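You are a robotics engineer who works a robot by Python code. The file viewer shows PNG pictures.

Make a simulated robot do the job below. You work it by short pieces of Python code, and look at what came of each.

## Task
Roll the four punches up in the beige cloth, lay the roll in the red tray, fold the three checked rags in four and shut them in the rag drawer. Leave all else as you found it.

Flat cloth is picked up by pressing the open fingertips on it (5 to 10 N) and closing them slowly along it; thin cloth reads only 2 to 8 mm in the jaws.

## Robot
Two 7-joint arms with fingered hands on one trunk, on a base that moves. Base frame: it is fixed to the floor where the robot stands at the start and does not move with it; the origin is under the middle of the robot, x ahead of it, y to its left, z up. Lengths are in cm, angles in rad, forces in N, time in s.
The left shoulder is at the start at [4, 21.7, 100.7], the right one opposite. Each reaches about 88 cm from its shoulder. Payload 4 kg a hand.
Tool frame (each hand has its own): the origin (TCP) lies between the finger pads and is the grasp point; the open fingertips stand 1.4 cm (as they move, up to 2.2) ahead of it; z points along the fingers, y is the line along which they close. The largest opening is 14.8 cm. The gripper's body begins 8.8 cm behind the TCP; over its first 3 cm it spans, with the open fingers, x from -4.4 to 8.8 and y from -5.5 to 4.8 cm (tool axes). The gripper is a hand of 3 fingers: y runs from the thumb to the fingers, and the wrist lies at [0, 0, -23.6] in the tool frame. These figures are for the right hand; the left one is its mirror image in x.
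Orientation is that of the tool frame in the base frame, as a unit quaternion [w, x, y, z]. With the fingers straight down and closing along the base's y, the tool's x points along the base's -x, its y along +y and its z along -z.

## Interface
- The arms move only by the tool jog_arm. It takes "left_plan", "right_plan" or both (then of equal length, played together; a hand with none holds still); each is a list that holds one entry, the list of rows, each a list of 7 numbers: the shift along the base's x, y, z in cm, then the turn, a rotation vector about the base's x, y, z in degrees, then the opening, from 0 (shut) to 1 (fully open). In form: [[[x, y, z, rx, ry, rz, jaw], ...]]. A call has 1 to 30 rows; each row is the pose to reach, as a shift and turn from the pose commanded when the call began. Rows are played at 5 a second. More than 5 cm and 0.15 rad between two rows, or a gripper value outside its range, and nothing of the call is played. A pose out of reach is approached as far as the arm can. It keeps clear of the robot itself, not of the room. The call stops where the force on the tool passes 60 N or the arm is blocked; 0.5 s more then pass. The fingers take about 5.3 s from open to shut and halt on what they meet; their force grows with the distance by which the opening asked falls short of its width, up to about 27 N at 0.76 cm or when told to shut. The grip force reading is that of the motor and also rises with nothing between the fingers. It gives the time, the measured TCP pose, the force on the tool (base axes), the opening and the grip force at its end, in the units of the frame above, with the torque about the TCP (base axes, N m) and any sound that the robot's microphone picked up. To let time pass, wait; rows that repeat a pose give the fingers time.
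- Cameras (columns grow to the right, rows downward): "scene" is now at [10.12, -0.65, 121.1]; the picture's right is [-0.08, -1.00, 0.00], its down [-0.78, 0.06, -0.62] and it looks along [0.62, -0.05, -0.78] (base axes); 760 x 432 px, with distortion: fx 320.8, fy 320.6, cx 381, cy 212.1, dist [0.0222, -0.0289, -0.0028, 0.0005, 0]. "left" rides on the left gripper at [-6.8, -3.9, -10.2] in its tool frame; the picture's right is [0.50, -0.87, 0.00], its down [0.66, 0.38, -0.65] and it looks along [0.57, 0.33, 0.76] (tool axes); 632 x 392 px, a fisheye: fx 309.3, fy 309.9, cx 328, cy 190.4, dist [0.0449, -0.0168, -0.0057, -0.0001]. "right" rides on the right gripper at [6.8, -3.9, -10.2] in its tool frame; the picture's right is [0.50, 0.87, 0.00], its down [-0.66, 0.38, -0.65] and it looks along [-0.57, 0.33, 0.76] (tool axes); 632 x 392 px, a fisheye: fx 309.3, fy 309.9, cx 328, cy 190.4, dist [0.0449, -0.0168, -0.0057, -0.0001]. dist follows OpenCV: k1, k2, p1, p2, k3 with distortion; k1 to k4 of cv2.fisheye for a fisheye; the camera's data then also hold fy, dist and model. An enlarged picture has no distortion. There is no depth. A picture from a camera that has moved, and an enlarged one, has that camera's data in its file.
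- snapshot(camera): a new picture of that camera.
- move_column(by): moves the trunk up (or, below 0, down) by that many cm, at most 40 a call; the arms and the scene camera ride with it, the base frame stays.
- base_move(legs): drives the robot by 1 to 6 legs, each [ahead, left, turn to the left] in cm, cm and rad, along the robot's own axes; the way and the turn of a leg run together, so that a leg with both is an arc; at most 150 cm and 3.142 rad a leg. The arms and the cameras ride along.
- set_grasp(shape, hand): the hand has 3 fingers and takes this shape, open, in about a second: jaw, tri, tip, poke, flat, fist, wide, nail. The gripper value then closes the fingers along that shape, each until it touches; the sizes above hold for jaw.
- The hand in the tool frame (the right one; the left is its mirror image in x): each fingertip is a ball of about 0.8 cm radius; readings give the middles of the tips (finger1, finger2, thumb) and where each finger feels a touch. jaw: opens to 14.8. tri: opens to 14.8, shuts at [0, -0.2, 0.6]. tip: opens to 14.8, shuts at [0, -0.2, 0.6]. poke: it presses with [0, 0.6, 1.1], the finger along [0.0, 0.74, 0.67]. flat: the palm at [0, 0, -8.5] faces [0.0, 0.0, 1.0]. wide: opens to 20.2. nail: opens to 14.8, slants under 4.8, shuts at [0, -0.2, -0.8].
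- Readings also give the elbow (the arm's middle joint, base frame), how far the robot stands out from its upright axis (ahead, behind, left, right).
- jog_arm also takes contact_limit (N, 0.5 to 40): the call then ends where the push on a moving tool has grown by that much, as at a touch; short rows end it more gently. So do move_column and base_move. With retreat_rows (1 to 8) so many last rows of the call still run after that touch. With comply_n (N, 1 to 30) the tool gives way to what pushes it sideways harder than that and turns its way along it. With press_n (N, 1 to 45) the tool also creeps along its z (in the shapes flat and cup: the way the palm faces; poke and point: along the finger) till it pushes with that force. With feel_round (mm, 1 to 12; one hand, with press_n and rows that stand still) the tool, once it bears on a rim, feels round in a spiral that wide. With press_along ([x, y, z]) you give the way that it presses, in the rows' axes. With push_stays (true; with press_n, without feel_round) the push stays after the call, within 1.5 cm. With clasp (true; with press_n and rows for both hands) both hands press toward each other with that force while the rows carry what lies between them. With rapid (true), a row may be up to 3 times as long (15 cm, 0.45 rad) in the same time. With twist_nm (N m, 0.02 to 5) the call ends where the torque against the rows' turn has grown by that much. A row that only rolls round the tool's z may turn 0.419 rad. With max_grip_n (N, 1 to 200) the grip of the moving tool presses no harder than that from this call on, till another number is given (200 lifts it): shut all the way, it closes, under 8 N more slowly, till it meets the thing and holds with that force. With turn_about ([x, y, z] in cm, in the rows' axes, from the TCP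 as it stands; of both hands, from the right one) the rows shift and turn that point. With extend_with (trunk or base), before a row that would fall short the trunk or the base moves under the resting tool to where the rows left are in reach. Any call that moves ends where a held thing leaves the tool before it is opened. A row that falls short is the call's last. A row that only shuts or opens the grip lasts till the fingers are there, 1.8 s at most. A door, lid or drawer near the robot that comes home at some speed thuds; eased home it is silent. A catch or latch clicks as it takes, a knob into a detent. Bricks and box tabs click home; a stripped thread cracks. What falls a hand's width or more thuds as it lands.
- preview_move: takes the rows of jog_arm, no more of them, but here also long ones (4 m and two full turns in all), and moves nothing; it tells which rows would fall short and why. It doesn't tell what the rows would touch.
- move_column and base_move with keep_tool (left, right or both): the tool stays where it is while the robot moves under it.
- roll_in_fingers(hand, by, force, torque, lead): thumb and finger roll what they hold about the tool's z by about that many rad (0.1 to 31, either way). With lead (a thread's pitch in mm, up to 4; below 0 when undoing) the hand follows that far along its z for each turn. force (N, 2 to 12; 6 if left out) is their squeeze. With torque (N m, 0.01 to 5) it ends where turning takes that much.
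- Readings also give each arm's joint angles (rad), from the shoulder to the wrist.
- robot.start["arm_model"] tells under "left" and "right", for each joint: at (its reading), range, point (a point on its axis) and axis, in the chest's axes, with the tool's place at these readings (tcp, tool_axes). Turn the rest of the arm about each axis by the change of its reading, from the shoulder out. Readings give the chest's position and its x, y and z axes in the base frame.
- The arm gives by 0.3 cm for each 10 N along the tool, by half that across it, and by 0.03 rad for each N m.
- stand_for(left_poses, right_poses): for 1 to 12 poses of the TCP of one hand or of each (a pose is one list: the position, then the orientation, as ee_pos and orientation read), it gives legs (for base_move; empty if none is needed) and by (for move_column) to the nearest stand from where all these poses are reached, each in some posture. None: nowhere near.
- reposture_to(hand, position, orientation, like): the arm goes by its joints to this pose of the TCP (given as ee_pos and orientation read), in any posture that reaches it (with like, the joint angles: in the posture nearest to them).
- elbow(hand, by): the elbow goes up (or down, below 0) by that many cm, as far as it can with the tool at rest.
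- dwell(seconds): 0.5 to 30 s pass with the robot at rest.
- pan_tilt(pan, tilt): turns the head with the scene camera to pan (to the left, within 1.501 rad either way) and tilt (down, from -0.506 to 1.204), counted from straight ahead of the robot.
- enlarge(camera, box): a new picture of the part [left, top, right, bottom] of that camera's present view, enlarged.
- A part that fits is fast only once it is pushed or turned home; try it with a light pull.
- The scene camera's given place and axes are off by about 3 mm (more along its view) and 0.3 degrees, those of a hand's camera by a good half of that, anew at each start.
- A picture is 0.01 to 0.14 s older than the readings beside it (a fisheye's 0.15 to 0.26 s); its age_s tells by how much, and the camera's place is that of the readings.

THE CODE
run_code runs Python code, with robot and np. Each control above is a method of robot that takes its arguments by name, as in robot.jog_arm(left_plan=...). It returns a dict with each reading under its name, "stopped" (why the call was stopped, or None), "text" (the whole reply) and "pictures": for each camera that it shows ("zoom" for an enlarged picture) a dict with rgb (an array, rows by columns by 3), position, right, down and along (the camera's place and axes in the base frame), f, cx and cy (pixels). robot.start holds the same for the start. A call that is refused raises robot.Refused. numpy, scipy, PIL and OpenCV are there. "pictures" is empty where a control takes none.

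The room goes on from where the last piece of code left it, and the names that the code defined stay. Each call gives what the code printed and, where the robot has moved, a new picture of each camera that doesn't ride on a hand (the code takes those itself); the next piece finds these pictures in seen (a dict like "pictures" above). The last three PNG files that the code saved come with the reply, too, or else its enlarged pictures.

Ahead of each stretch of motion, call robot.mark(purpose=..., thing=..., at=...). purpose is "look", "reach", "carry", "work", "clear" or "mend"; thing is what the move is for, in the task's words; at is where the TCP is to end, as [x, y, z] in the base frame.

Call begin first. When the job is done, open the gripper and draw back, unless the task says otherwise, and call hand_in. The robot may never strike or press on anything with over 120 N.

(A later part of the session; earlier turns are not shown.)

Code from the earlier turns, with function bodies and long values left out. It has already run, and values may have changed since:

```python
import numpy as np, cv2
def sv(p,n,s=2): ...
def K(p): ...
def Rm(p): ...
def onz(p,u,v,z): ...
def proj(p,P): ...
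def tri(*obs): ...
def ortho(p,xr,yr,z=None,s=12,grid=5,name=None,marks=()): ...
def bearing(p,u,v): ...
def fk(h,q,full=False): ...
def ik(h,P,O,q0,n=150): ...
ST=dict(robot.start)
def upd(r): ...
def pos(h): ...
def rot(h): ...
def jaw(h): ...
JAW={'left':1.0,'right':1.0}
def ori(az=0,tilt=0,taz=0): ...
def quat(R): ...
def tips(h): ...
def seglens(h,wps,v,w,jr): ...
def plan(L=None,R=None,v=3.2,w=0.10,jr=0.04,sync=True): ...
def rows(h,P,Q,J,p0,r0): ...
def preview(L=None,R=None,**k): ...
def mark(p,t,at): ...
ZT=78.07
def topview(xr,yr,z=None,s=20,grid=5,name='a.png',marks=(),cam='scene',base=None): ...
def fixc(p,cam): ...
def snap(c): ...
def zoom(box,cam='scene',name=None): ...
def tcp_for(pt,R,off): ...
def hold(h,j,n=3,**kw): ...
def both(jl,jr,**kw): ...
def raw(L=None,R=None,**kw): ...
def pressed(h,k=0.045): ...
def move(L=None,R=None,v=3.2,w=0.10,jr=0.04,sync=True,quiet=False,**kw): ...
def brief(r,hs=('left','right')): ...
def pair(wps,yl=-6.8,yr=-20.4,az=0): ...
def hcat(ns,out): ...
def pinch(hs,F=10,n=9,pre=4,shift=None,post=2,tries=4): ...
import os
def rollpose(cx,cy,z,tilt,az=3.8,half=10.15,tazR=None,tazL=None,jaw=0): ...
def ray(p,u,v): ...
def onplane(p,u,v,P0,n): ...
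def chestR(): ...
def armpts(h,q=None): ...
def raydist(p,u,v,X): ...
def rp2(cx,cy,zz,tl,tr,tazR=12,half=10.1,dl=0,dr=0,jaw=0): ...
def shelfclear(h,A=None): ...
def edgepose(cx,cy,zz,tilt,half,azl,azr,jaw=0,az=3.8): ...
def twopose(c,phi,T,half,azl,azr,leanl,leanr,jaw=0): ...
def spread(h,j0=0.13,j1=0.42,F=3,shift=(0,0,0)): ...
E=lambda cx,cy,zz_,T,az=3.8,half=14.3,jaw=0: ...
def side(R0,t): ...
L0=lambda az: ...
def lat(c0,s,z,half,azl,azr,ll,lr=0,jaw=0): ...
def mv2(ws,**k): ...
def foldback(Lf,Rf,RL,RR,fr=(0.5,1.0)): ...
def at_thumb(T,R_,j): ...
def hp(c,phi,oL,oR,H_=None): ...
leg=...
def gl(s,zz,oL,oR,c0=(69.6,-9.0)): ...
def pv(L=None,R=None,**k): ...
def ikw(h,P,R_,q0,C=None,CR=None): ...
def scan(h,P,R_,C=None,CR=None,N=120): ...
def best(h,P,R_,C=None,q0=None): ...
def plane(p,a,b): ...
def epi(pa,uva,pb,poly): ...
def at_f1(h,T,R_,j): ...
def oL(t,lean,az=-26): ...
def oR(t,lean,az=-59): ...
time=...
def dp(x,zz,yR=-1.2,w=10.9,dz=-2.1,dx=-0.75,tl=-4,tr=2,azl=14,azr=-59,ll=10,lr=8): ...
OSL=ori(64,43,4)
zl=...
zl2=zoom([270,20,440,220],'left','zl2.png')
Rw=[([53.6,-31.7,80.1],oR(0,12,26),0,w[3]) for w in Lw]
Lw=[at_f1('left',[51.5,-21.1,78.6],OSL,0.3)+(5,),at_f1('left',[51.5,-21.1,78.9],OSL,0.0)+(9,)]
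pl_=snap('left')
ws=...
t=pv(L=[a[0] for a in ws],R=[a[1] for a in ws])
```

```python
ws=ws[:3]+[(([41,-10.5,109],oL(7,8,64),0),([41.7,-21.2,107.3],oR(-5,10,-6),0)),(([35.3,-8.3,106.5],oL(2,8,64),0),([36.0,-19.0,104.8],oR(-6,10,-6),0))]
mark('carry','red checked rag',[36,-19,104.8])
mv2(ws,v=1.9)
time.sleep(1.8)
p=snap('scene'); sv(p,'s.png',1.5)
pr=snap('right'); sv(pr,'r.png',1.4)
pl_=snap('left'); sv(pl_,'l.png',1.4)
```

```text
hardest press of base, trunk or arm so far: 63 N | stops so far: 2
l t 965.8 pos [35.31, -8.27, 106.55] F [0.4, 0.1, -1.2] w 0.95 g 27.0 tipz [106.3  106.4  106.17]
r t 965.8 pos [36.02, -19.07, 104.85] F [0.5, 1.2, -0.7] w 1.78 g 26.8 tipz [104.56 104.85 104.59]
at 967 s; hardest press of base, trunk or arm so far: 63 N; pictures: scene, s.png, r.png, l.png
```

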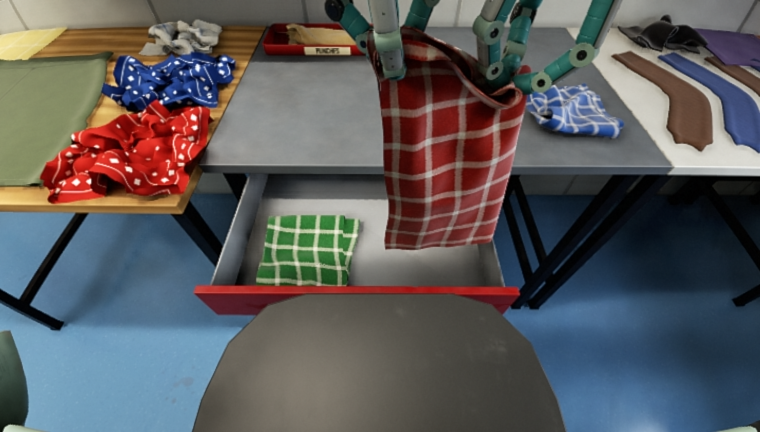

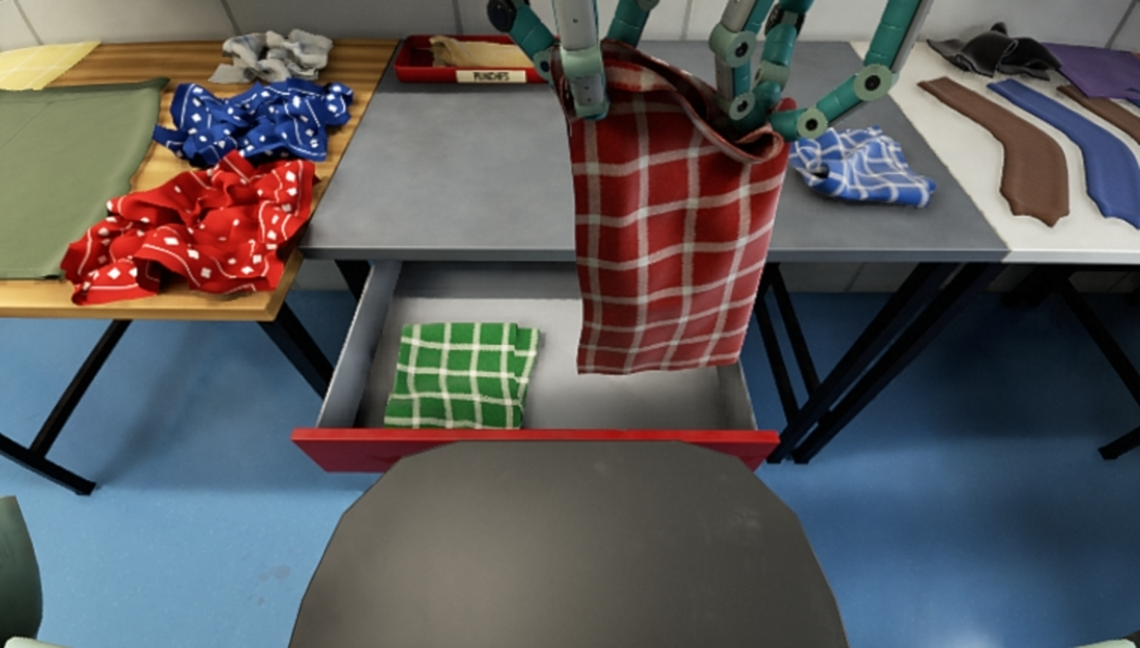

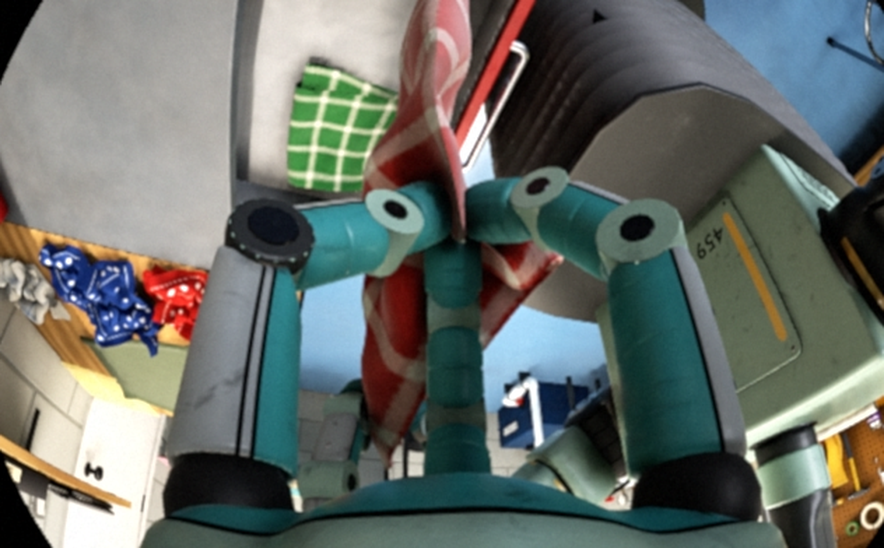

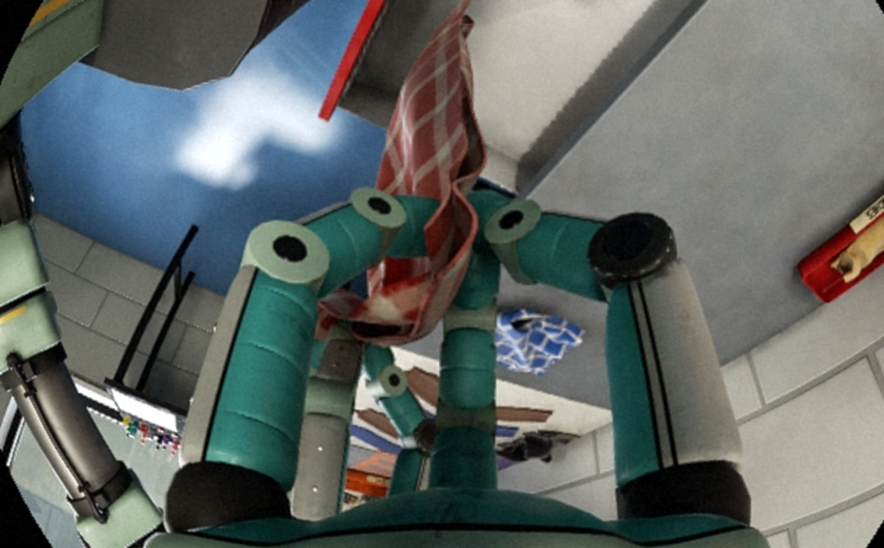

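```python
for x in(34.5,36,37.5):
    print(x,[onplane(p,u/1.5,v/1.5,np.array([x,-14,0.]),np.array([1.,0.07,0])).round(1) for u,v in[(577,373),(660,371),(738,361)]])
print(epi(pl_,(468/1.4,2/1.4),p,[(577/1.5,373/1.5),(579/1.5,330/1.5),(580/1.5,290/1.5)]))
```

```text
34.5 [array([34.1, -8.3, 76.4]), array([ 34.7, -17.1,  76.9]), array([ 35.2, -24.7,  78.9])]
36 [array([35.6, -8.2, 74. ]), array([ 36.2, -17.5,  74.5]), array([ 36.8, -25.5,  76.6])]
37.5 [array([37.1, -8.2, 71.6]), array([ 37.8, -17.9,  72.1]), array([ 38.4, -26.3,  74.3])]
(array([34.71, -8.39, 80.57]), 0.02, array([386., 231.]))
at 967 s; hardest press of base, trunk or arm so far: 63 N; pictures: none, as the robot has not moved
```

```python
def dpr(x,zz,yL=-8.2,w=10.7,dz=-2.7,dx=0.75,tl=2,tr=-5,azl=64,azr=-6,ll=8,lr=10):
    y=yL+(x-35)*0.07
    return (([x,y,zz],oL(tl,ll,azl),0),([x+dx,y-w,zz+dz],oR(tr,lr,azr),0))
b=[dpr(34.6,102.5),dpr(35.2,99.6),dpr(38.8,96.0),dpr(46.3,88.4,tr=0),dpr(50.6,84.3,tl=5,tr=4)]
t=pv(L=[x[0] for x in b],R=[x[1] for x in b]);print(t)
if 'every row' in t:
    mark('work','red checked rag',b[-1][0][0])
    mv2(b,v=1.1,w=0.08)
    p=snap('scene'); sv(p,'s.png',1.5)
    ortho(p,(25,55),(-30,4),67.1,20,2,'o.png')
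    pl_=snap('left'); sv(pl_,'l.png',1.4)
```

```text
every row is in reach
hardest press of base, trunk or arm so far: 63 N | stops so far: 2
l t 972.9 pos [50.52, -7.12, 84.26] F [-0.3, 0.7, -1.5] w 0.95 g 26.4 tipz [83.97 84.14 83.9 ]
r t 972.9 pos [51.33, -17.71, 81.61] F [-0.5, 1.0, 0.3] w 1.78 g 27.6 tipz [81.23 81.62 81.51]
at 973 s; hardest press of base, trunk or arm so far: 63 N; pictures: scene, s.png, o.png, l.png
```

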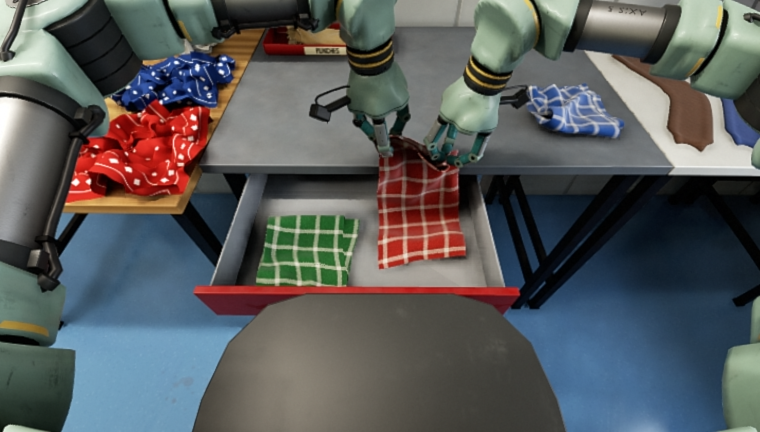

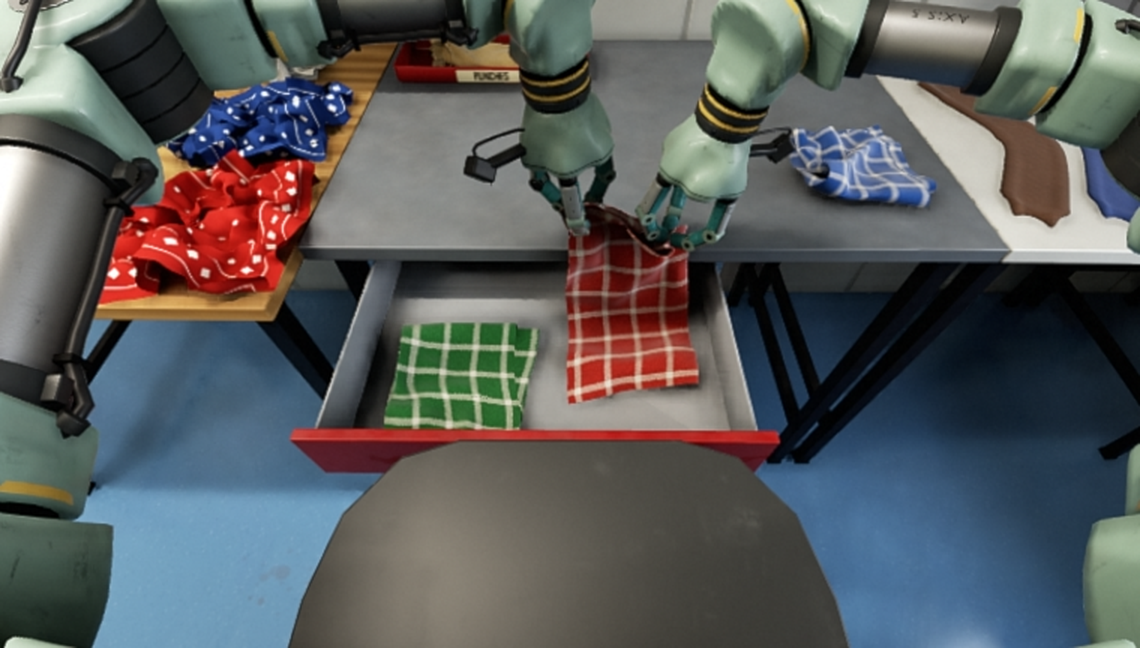

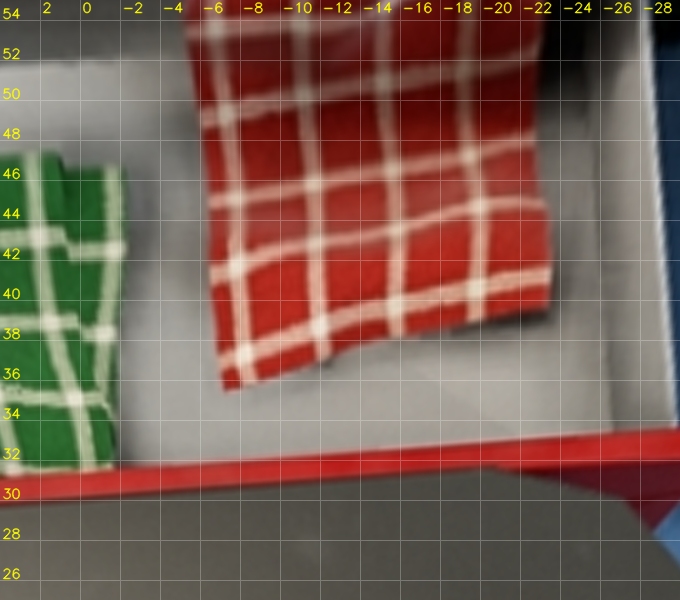

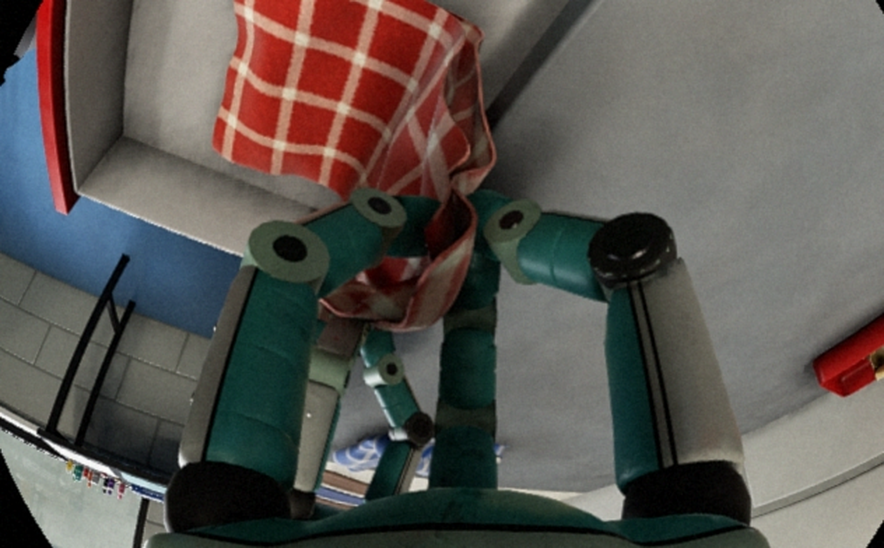

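```python
ws=foldback([36.4,-9.4,69.3],[40.0,-20.0,69.5],oL(-10,8,64),oR(-3,8,-4),fr=(0.38,0.76))
t=pv(L=[x[0] for x in ws],R=[x[1] for x in ws]);print(t)
if 'every row' in t:
    mark('work','red checked rag',[36.4,-9.4,69.3])
    mv2(ws,v=1.0)
    p=snap('scene'); sv(p,'s.png',1.5)
    ortho(p,(25,55),(-30,4),67.1,20,2,'o.png')
    pl_=snap('left'); pr=snap('right')
    sv(pl_,'l.png',1.2);sv(pr,'r.png',1.2);hcat(['l.png','r.png'],'h.png');os.remove('l.png');os.remove('r.png')
```

```text
every row is in reach
hardest press of base, trunk or arm so far: 63 N | stops so far: 2
l t 977.0 pos [39.84, -8.79, 72.91] F [-0.2, 0.7, -0.3] w 0.95 g 26.9 tipz [72.79 72.67 72.48]
r t 977.0 pos [42.65, -19.47, 72.41] F [0.5, 1.1, 0.4] w 1.78 g 27.1 tipz [72.1  72.4  72.23]
at 977 s; hardest press of base, trunk or arm so far: 63 N; pictures: scene, s.png, o.png, h.png
```

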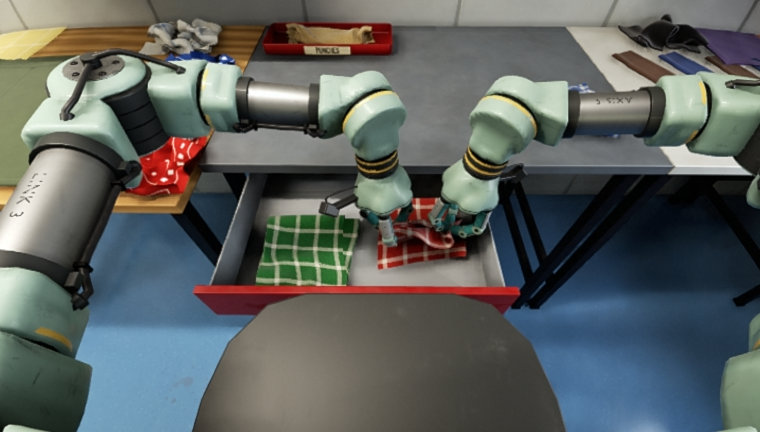

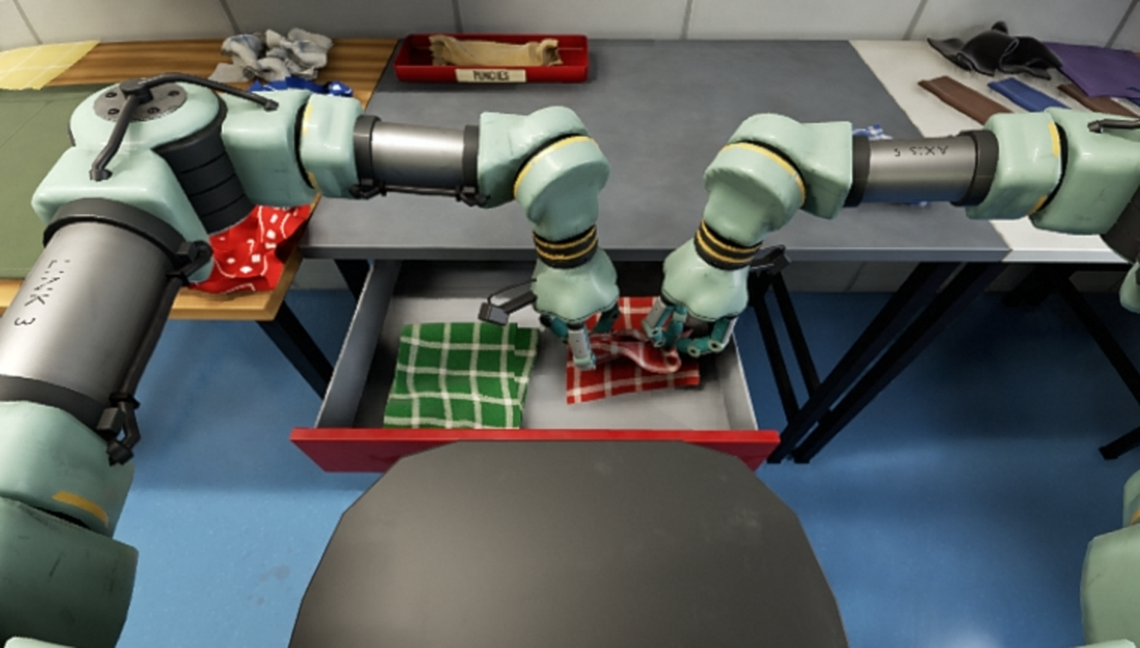

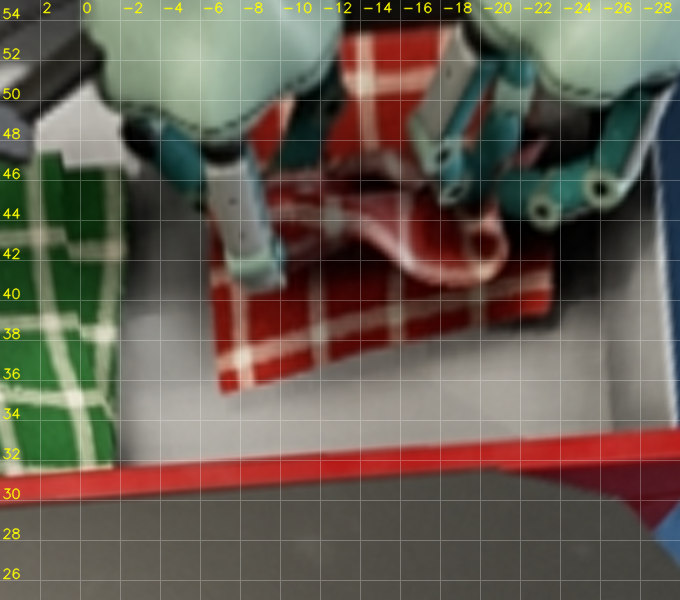

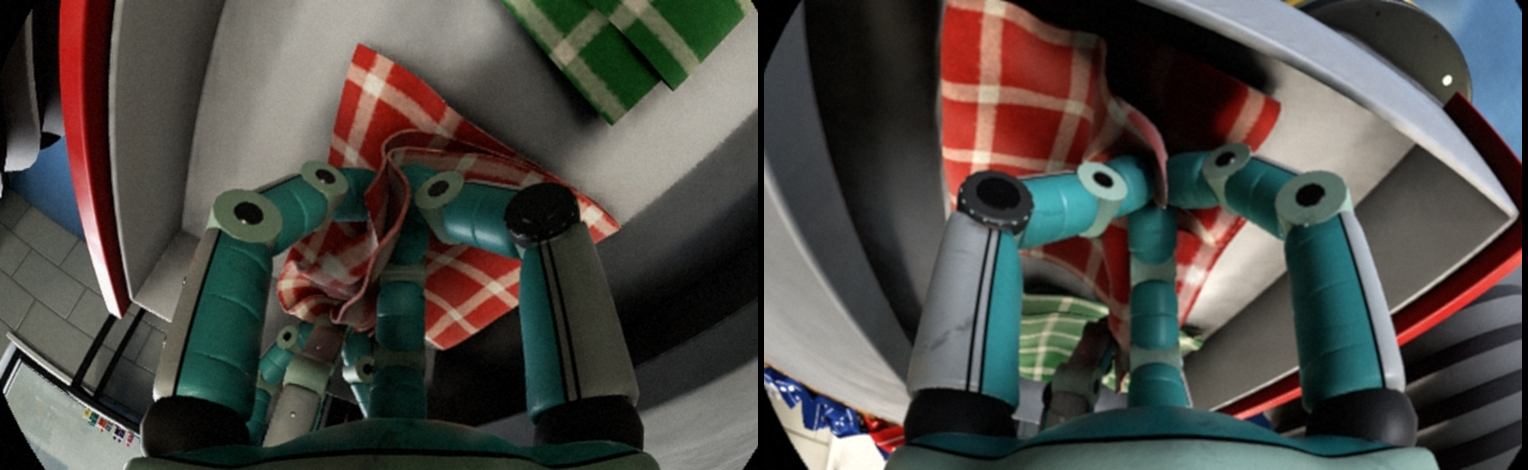

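```python
ws=foldback([37.7,-8.8,69.3],[41.5,-19.5,69.3],oL(-10,10,64),oR(-3,6,-6),fr=(1.0,))
t=pv(L=[x[0] for x in ws],R=[x[1] for x in ws]);print(t)
if 'every row' in t:
    r=mv2(ws,v=1.0,contact_limit=8)
    if not r['stopped']:
        mark('clear','red checked rag',[39,-9,82])
        PL,PR=pos('left'),pos('right');RL,RR=rot('left'),rot('right')
        JAW['left']=0.07;JAW['right']=0.12
        move(L=[(PL+[-0.3,0,0],RL,0.12,3),(PL+[-0.7,0.2,0.1],RL,0.2,5)],R=[(PR+[-0.4,0,-0.35],RR,0.17,3),(PR+[-1.1,0.1,-0.4],RR,0.27,5)],contact_limit=10)
        move(L=[(PL+[-0.7,0.2,3.5],RL,0.2),(PL+[1,3,14],oL(-3,10,64),0.24)],R=[(PR+[-1.1,0.1,3],RR,0.27),(PR+[0,-0.5,14],RR,0.28)],v=2.0)
        z=zoom([345,170,515,295],'scene','z.png')
        pl_=snap('left'); pr=snap('right')
        sv(pl_,'l.png',1.2);sv(pr,'r.png',1.2);hcat(['l.png','r.png'],'h.png');os.remove('l.png');os.remove('r.png')
```

```text
every row is in reach
hardest press of base, trunk or arm so far: 63 N | stops so far: 2
l t 979.3 pos [37.68, -8.83, 69.29] F [0.7, 0.8, 0.4] w 0.97 g 26.8 tipz [69.24 69.02 68.81]
r t 979.3 pos [41.57, -19.48, 69.39] F [0.5, 1.6, 1.1] w 1.78 g 27.2 tipz [69.13 69.34 69.19]
hardest press of base, trunk or arm so far: 63 N | stops so far: 2
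l t 981.6 pos [37.0, -8.6, 69.41] F [0.4, 0.6, 0.5] w 2.88 g 0.1 tipz [69.27 68.93 68.24]
r t 981.6 pos [40.43, -19.39, 68.93] F [0.4, 0.4, 0.4] w 4.29 g 9.1 tipz [68.17 68.61 68.09]
STOPPED: stopped in row 4 (right hand): the held thing left the tool; the commanded pose is now the measured one
hardest press of base, trunk or arm so far: 63 N | stops so far: 2
l t 982.9 pos [37.0, -8.5, 74.68] F [0.0, 0.3, 0.1] w 3.01 g 0.0 tipz [74.45 74.21 73.52]
r t 982.9 pos [40.53, -19.45, 74.39] F [0.3, 1.1, -0.2] w 3.96 g 0.0 tipz [73.64 74.1  73.66]
at 983 s; hardest press of base, trunk or arm so far: 63 N; pictures: scene, z.png, h.png
```

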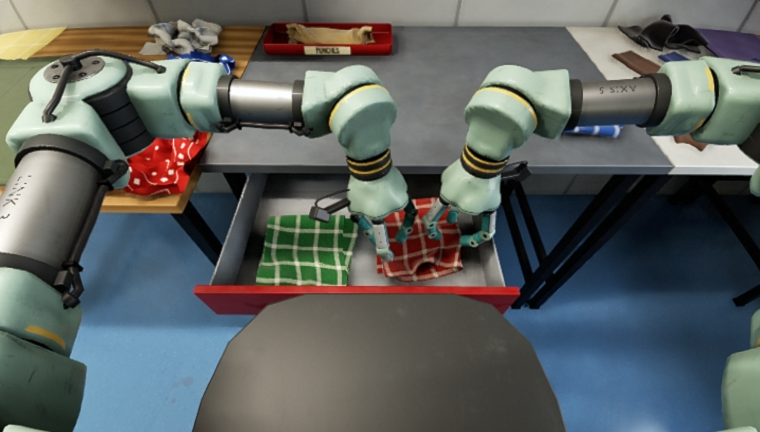

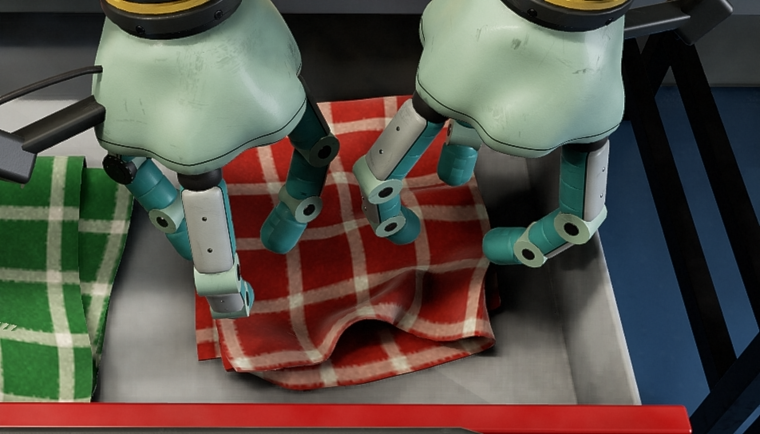

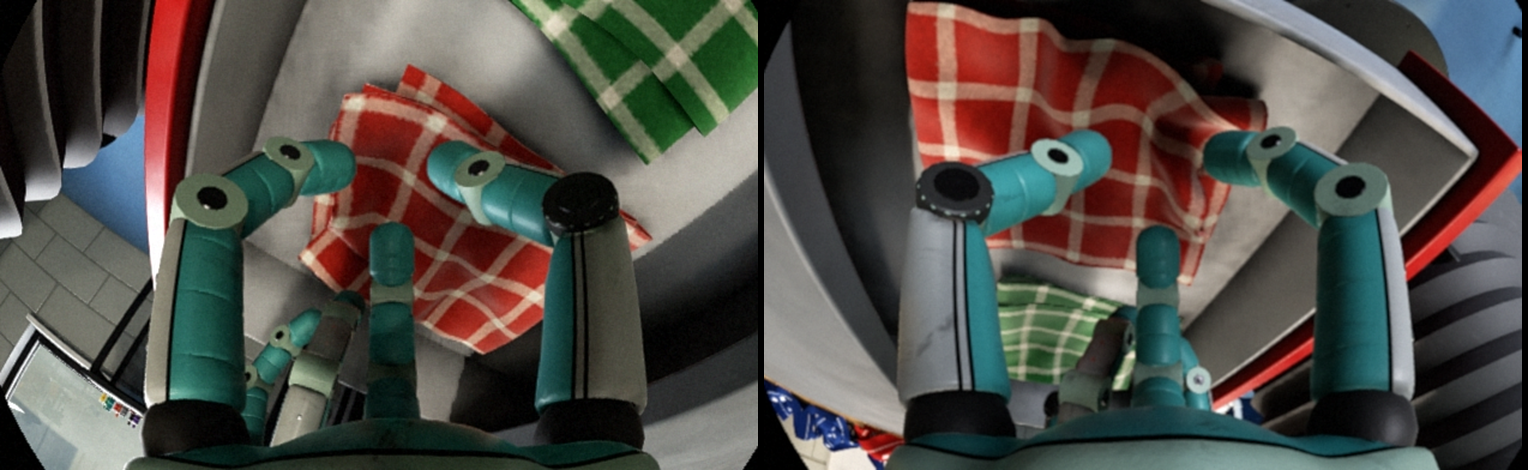

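```python
Lw=[([39,-7,83],oL(-2,10,50),0.24),([46,-9,88],ori(5),0.28),([54.3,-12,88],ori(-45),0.30)]
Rw=[([41,-21,83],oR(-2,6,-4),0.28),([42,-26,88],ori(30),0.30),([42,-29,90],ori(70),0.30)]
t=pv(L=Lw,R=Rw);print(t)
if 'every row' in t:
    mark('mend','blue checked rag',[77,-50,88])
    r=move(L=Lw,R=Rw,v=3.0,w=0.12)
    z=zoom([235,170,515,300],'scene','z.png')
    if not r['stopped']:
        hd=ST['robot x, y, heading'][2]
        r=upd(robot.base_move(legs=[leg(0.5,-38,hd),leg(22,-0.5,hd)]));brief(r);print(ST['robot x, y, heading'])
        print(shelfclear('left'),shelfclear('right'))
        pl_=snap('left'); sv(pl_,'l.png',1.4)
        pr=snap('right'); sv(pr,'r.png',1.4)
```

```text
every row is in reach
hardest press of base, trunk or arm so far: 63 N | stops so far: 2
l t 986.9 pos [54.37, -12.06, 88.03] F [-0.1, 0.8, -0.1] w 4.29 g 0.0 tipz [87.45 87.44 87.43]
r t 986.9 pos [42.07, -29.04, 89.99] F [0.3, 0.6, -0.3] w 4.29 g 0.1 tipz [89.41 89.42 89.31]
hardest press of base, trunk or arm so far: 63 N | stops so far: 2
l t 991.0 pos [76.06, -50.08, 88.2] F [-0.6, 0.9, -0.2] w 4.31 g 0.0 tipz [87.62 87.6  87.6 ]
r t 991.0 pos [63.79, -67.12, 90.14] F [-0.1, 0.3, -0.5] w 4.29 g 0.0 tipz [89.55 89.56 89.48]
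[19.4, -48.72, 0.082]
[43.2, 6.1] [77.4, 13.3]
at 991 s; hardest press of base, trunk or arm so far: 63 N; pictures: scene, z.png, l.png, r.png
```

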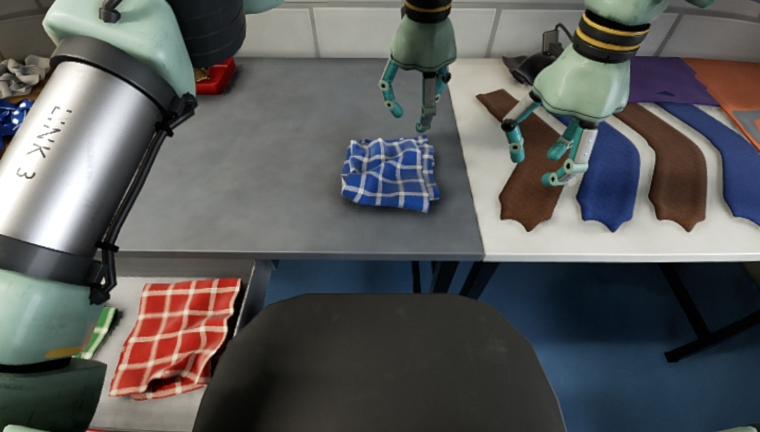

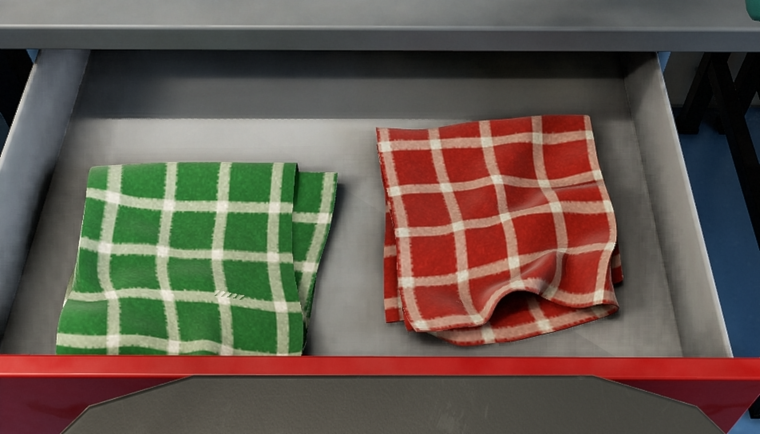

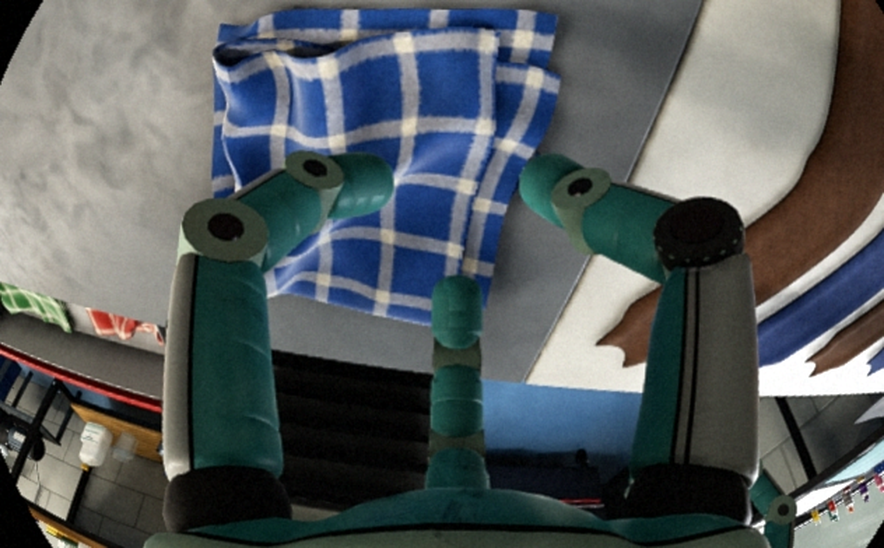

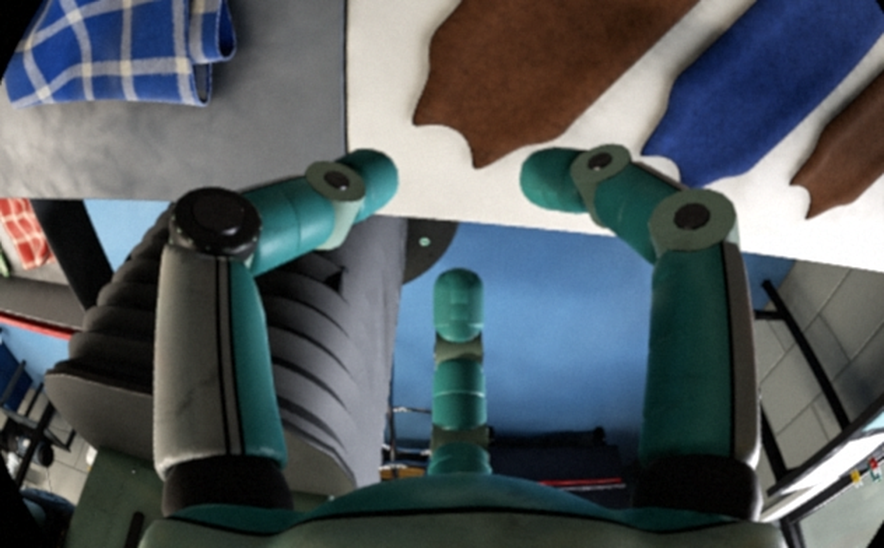

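```python
zl=zoom([140,0,420,240],'left','zl.png')
z=zoom([330,125,450,220],'scene','z.png')
ortho(pl_,(58,86),(-60,-34),78.6,26,2,'lo.png',marks=[t[:2] for t in tips('left')])
```

```text
at 991 s; hardest press of base, trunk or arm so far: 63 N; pictures: zl.png, z.png, lo.png
```

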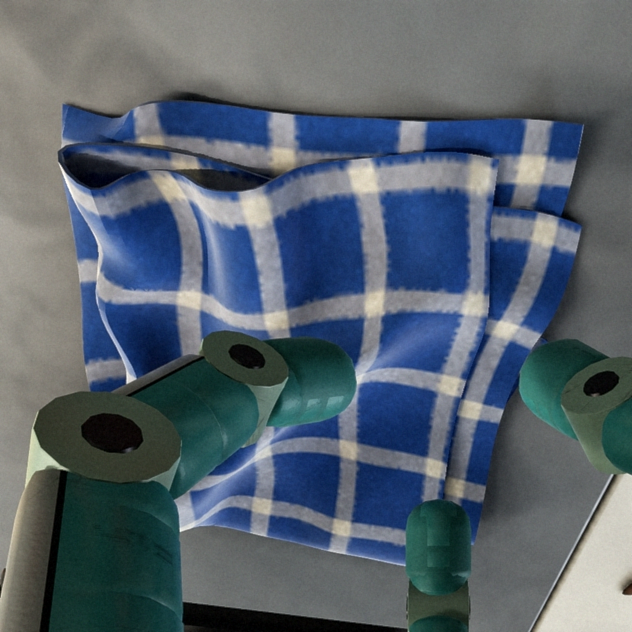

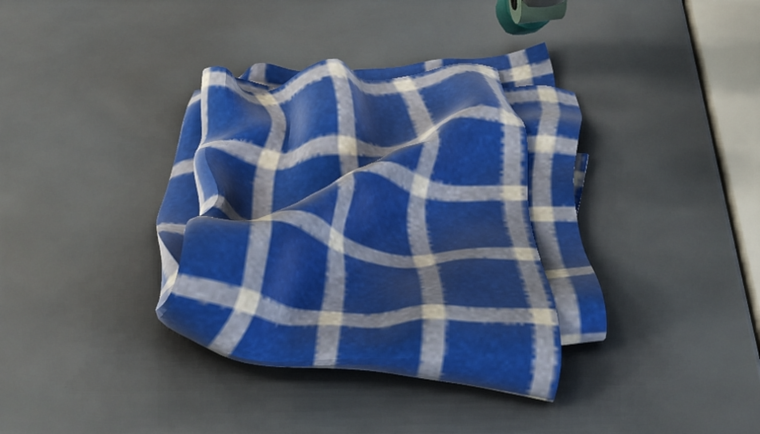

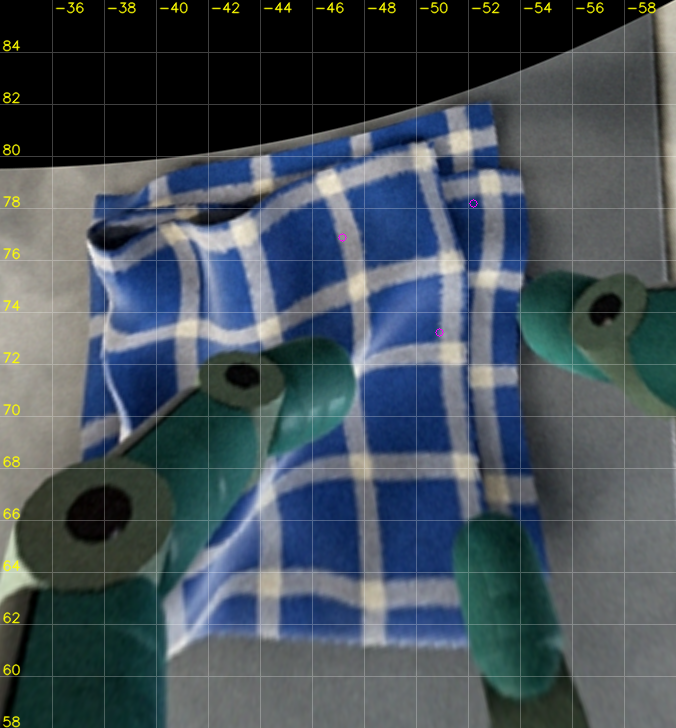

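```python
print(tri((zl,497,157),(z,497,68)))
mark('mend','blue checked rag',[77.5,-48.5,80])
move(L=[([77.3,-48.7,83],ori(-36),0.30),([77.5,-48.55,80.2],ori(-34),0.30)],v=1.8)
pl_=snap('left'); sv(pl_,'l0.png',1.3)
print(shelfclear('left'))
```

```text
(array([ 80.58, -50.75,  78.44]), [0.11, 0.11])
hardest press of base, trunk or arm so far: 63 N | stops so far: 2
l t 992.6 pos [77.67, -48.53, 80.04] F [-0.4, 0.9, 0.9] w 4.31 g 0.1 tipz [79.46 79.45 79.45]
[41.4, 7.7]
at 993 s; hardest press of base, trunk or arm so far: 63 N; pictures: scene, l0.png
```

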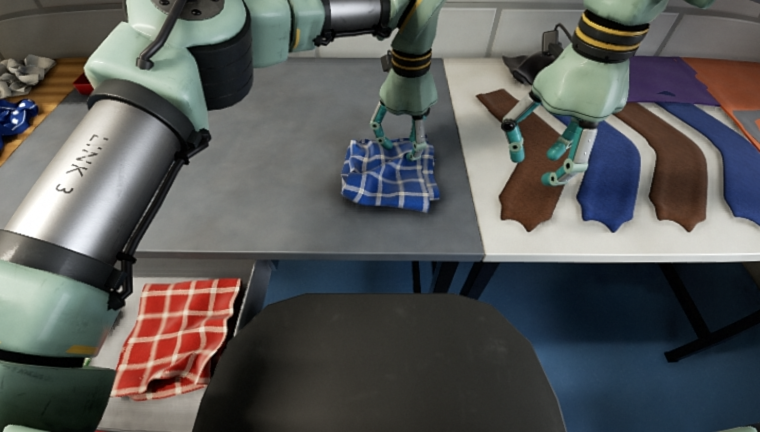

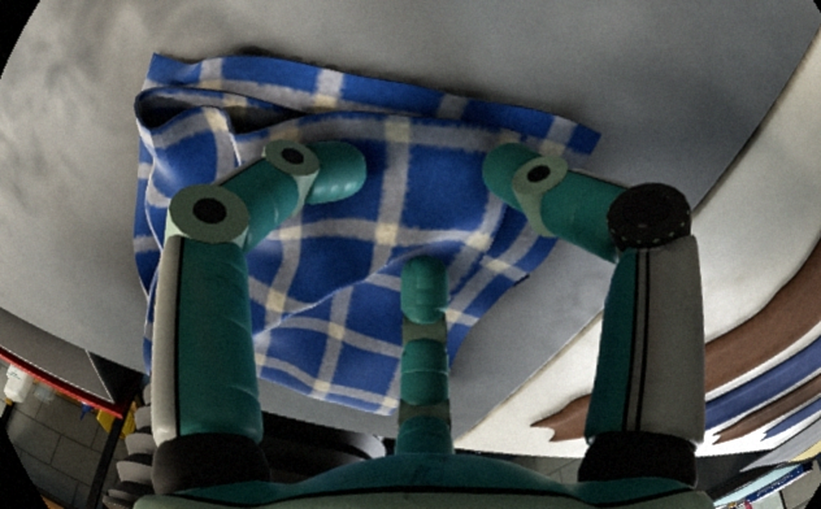

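```python
pinch(['left'],n=11)
if ST['left_gripper_width']>1.2:
    Lw=[([77.3,-47,84],ori(-30),0),([76.5,-40,88],ori(-5),0),([76,-33,89],ori(20),0)]
    Rw=[([65,-65,90],ori(71),0.30),([71,-59,88],ori(73),0.30),([76.3,-52.5,85],ori(75),0.30)]
    t=pv(L=Lw,R=Rw);print(t)
    if 'every row' in t:
        mark('mend','blue checked rag',[76,-33,89])
        move(L=Lw,R=Rw,v=2.0)
        print(shelfclear('left'),shelfclear('right'))
        pr=snap('right'); sv(pr,'r.png',1.4)
        ortho(pr,(58,86),(-60,-34),78.5,26,2,'ro.png',marks=[t[:2] for t in tips('right')])
        z=zoom([270,90,470,230],'scene','z.png')
```

```text
hardest press of base, trunk or arm so far: 63 N | stops so far: 2
l t 998.2 pos [77.77, -48.57, 79.42] F [0.7, 0.1, 10.0] w 1.83 g 26.6 tipz [79.26 79.2  79.24]
left [[-0.73, 0.29, 0.16], [0.75, 0.4, 0.22], [0.07, -1.06, 0.19]]
every row is in reach
hardest press of base, trunk or arm so far: 63 N | stops so far: 2
l t 1001.9 pos [75.87, -32.88, 88.98] F [0.0, 0.5, 0.2] w 1.83 g 26.7 tipz [88.82 88.76 88.74]
r t 1001.9 pos [76.38, -52.45, 84.97] F [0.2, 0.6, -0.1] w 4.29 g 0.1 tipz [84.38 84.4  84.3 ]
[30.7, 22.3] [62.0, 3.9]
at 1002 s; hardest press of base, trunk or arm so far: 63 N; pictures: scene, r.png, ro.png, z.png
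```

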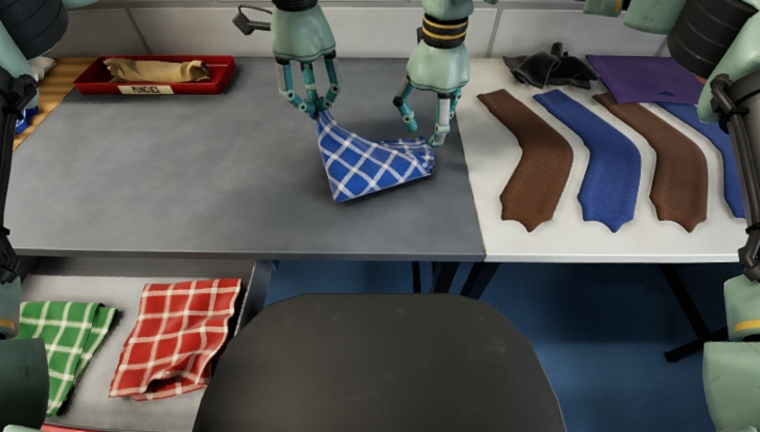

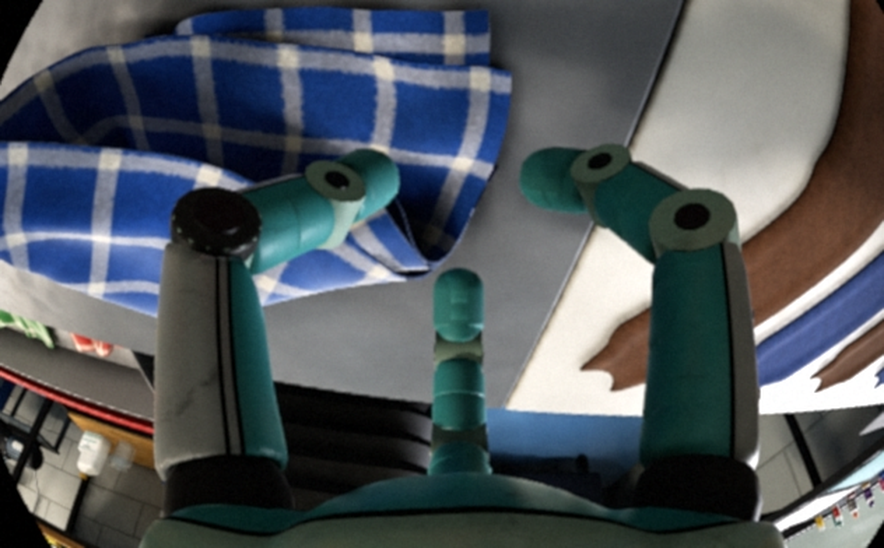

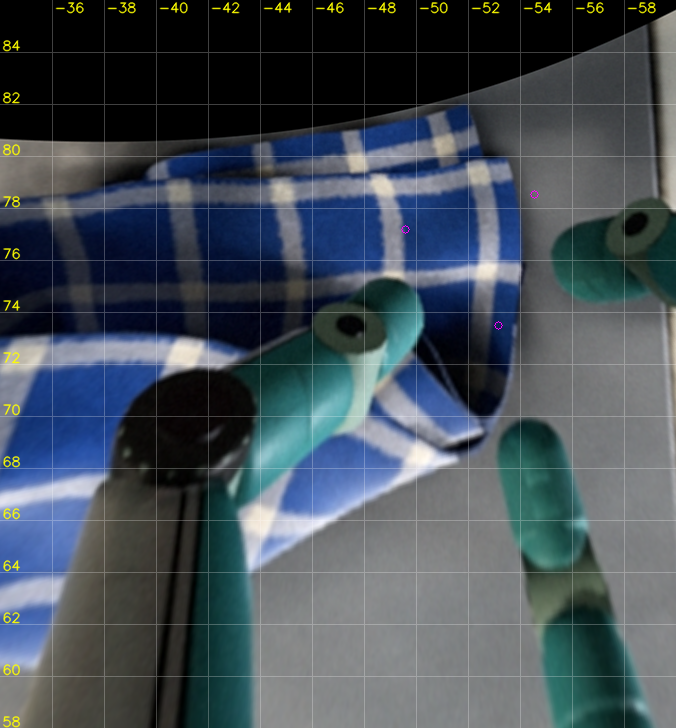

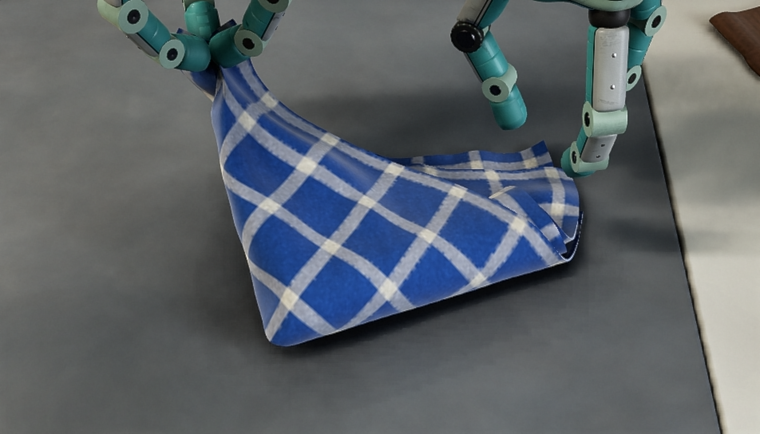

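```python
mark('mend','blue checked rag',[77.2,-51.2,80])
move(R=[([77.2,-51.2,80.05],ori(78),0.30)],v=1.8)
print(shelfclear('right'))
pr=snap('right'); sv(pr,'r0.png',1.3)
pinch(['right'],n=11)
pr=snap('right'); sv(pr,'r1.png',1.3)
z=zoom([270,90,470,230],'scene','z.png')
```

```text
hardest press of base, trunk or arm so far: 63 N | stops so far: 2
r t 1003.0 pos [77.11, -51.26, 80.08] F [0.4, 0.1, 0.3] w 4.29 g 0.1 tipz [79.48 79.52 79.4 ]
[61.0, 4.6]
hardest press of base, trunk or arm so far: 63 N | stops so far: 2
r t 1008.4 pos [77.18, -51.18, 79.3] F [-1.0, 0.8, 9.9] w 2.42 g 26.9 tipz [79.35 79.24 79.26]
right [[0.74, 0.52, -0.05], [-0.8, 0.45, 0.06], [0.03, -1.19, 0.05]]
at 1008 s; hardest press of base, trunk or arm so far: 63 N; pictures: scene, r0.png, r1.png, z.png
```

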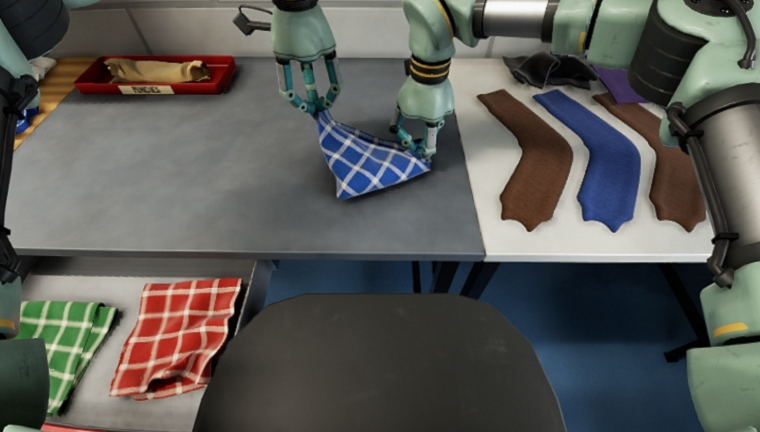

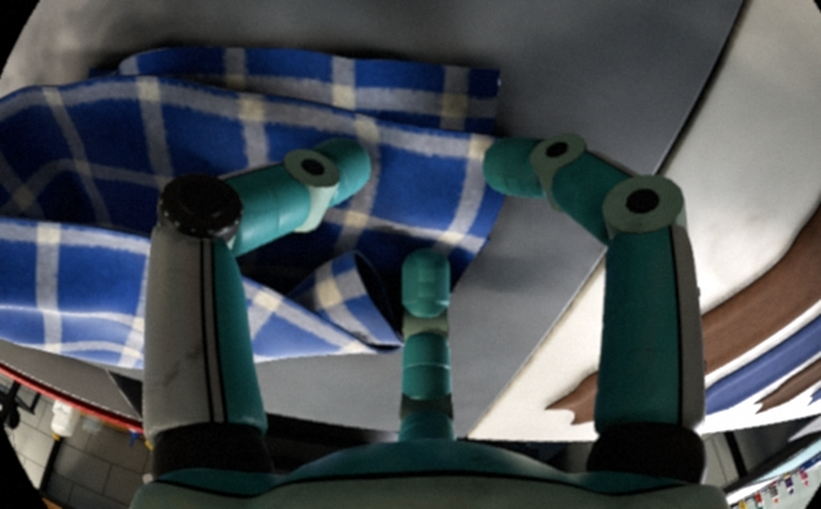

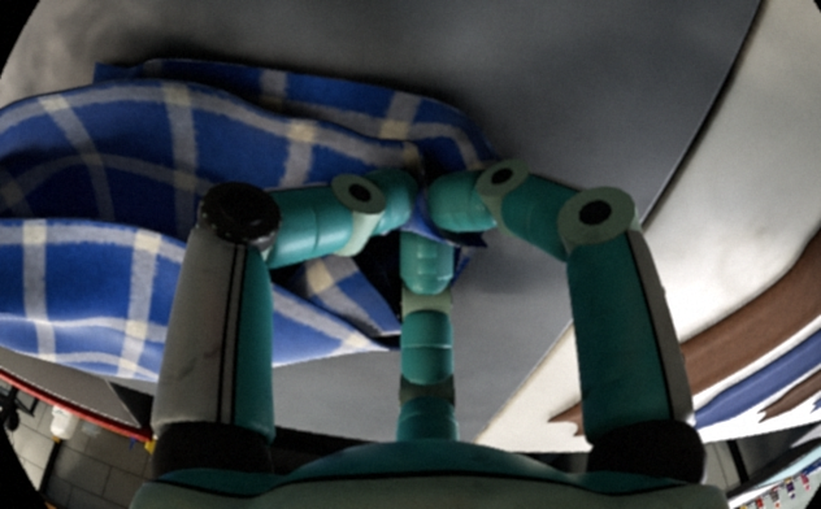

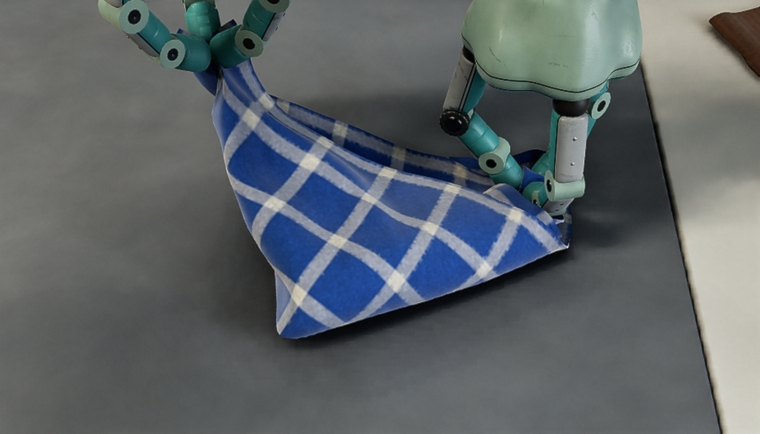

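```python
ws=[(([74.5,-29,92],ori(35),0),([74.5,-50,86],ori(78),0)),
    (([72,-22.5,101],ori(52),0),([72,-47,100],ori(78),0)),
    (([70,-20,112],ori(56),0),([70.5,-45,112],ori(78),0))]
t=pv(L=[x[0] for x in ws],R=[x[1] for x in ws]);print(t)
if 'every row' in t:
    mark('mend','blue checked rag',[70,-20,112])
    mv2(ws,v=2.2,contact_limit=14)
    print(shelfclear('left'),shelfclear('right'))
    time.sleep(1)
    p=snap('scene'); sv(p,'s.png',1.5)
    pl_=snap('left'); sv(pl_,'l.png',1.3)
    pr=snap('right'); sv(pr,'r.png',1.3)
```

```text
every row is in reach
hardest press of base, trunk or arm so far: 63 N | stops so far: 2
l t 1022.9 pos [70.02, -20.09, 112.05] F [0.4, -5.3, 0.2] w 1.78 g 26.5 tipz [111.86 111.85 111.86]
r t 1022.9 pos [70.48, -44.71, 112.03] F [0.5, 6.7, -0.7] w 1.85 g 27.1 tipz [111.86 111.82 111.66]
[32.0, 38.2] [55.6, 17.6]
at 1023 s; hardest press of base, trunk or arm so far: 63 N; pictures: scene, s.png, l.png, r.png
```

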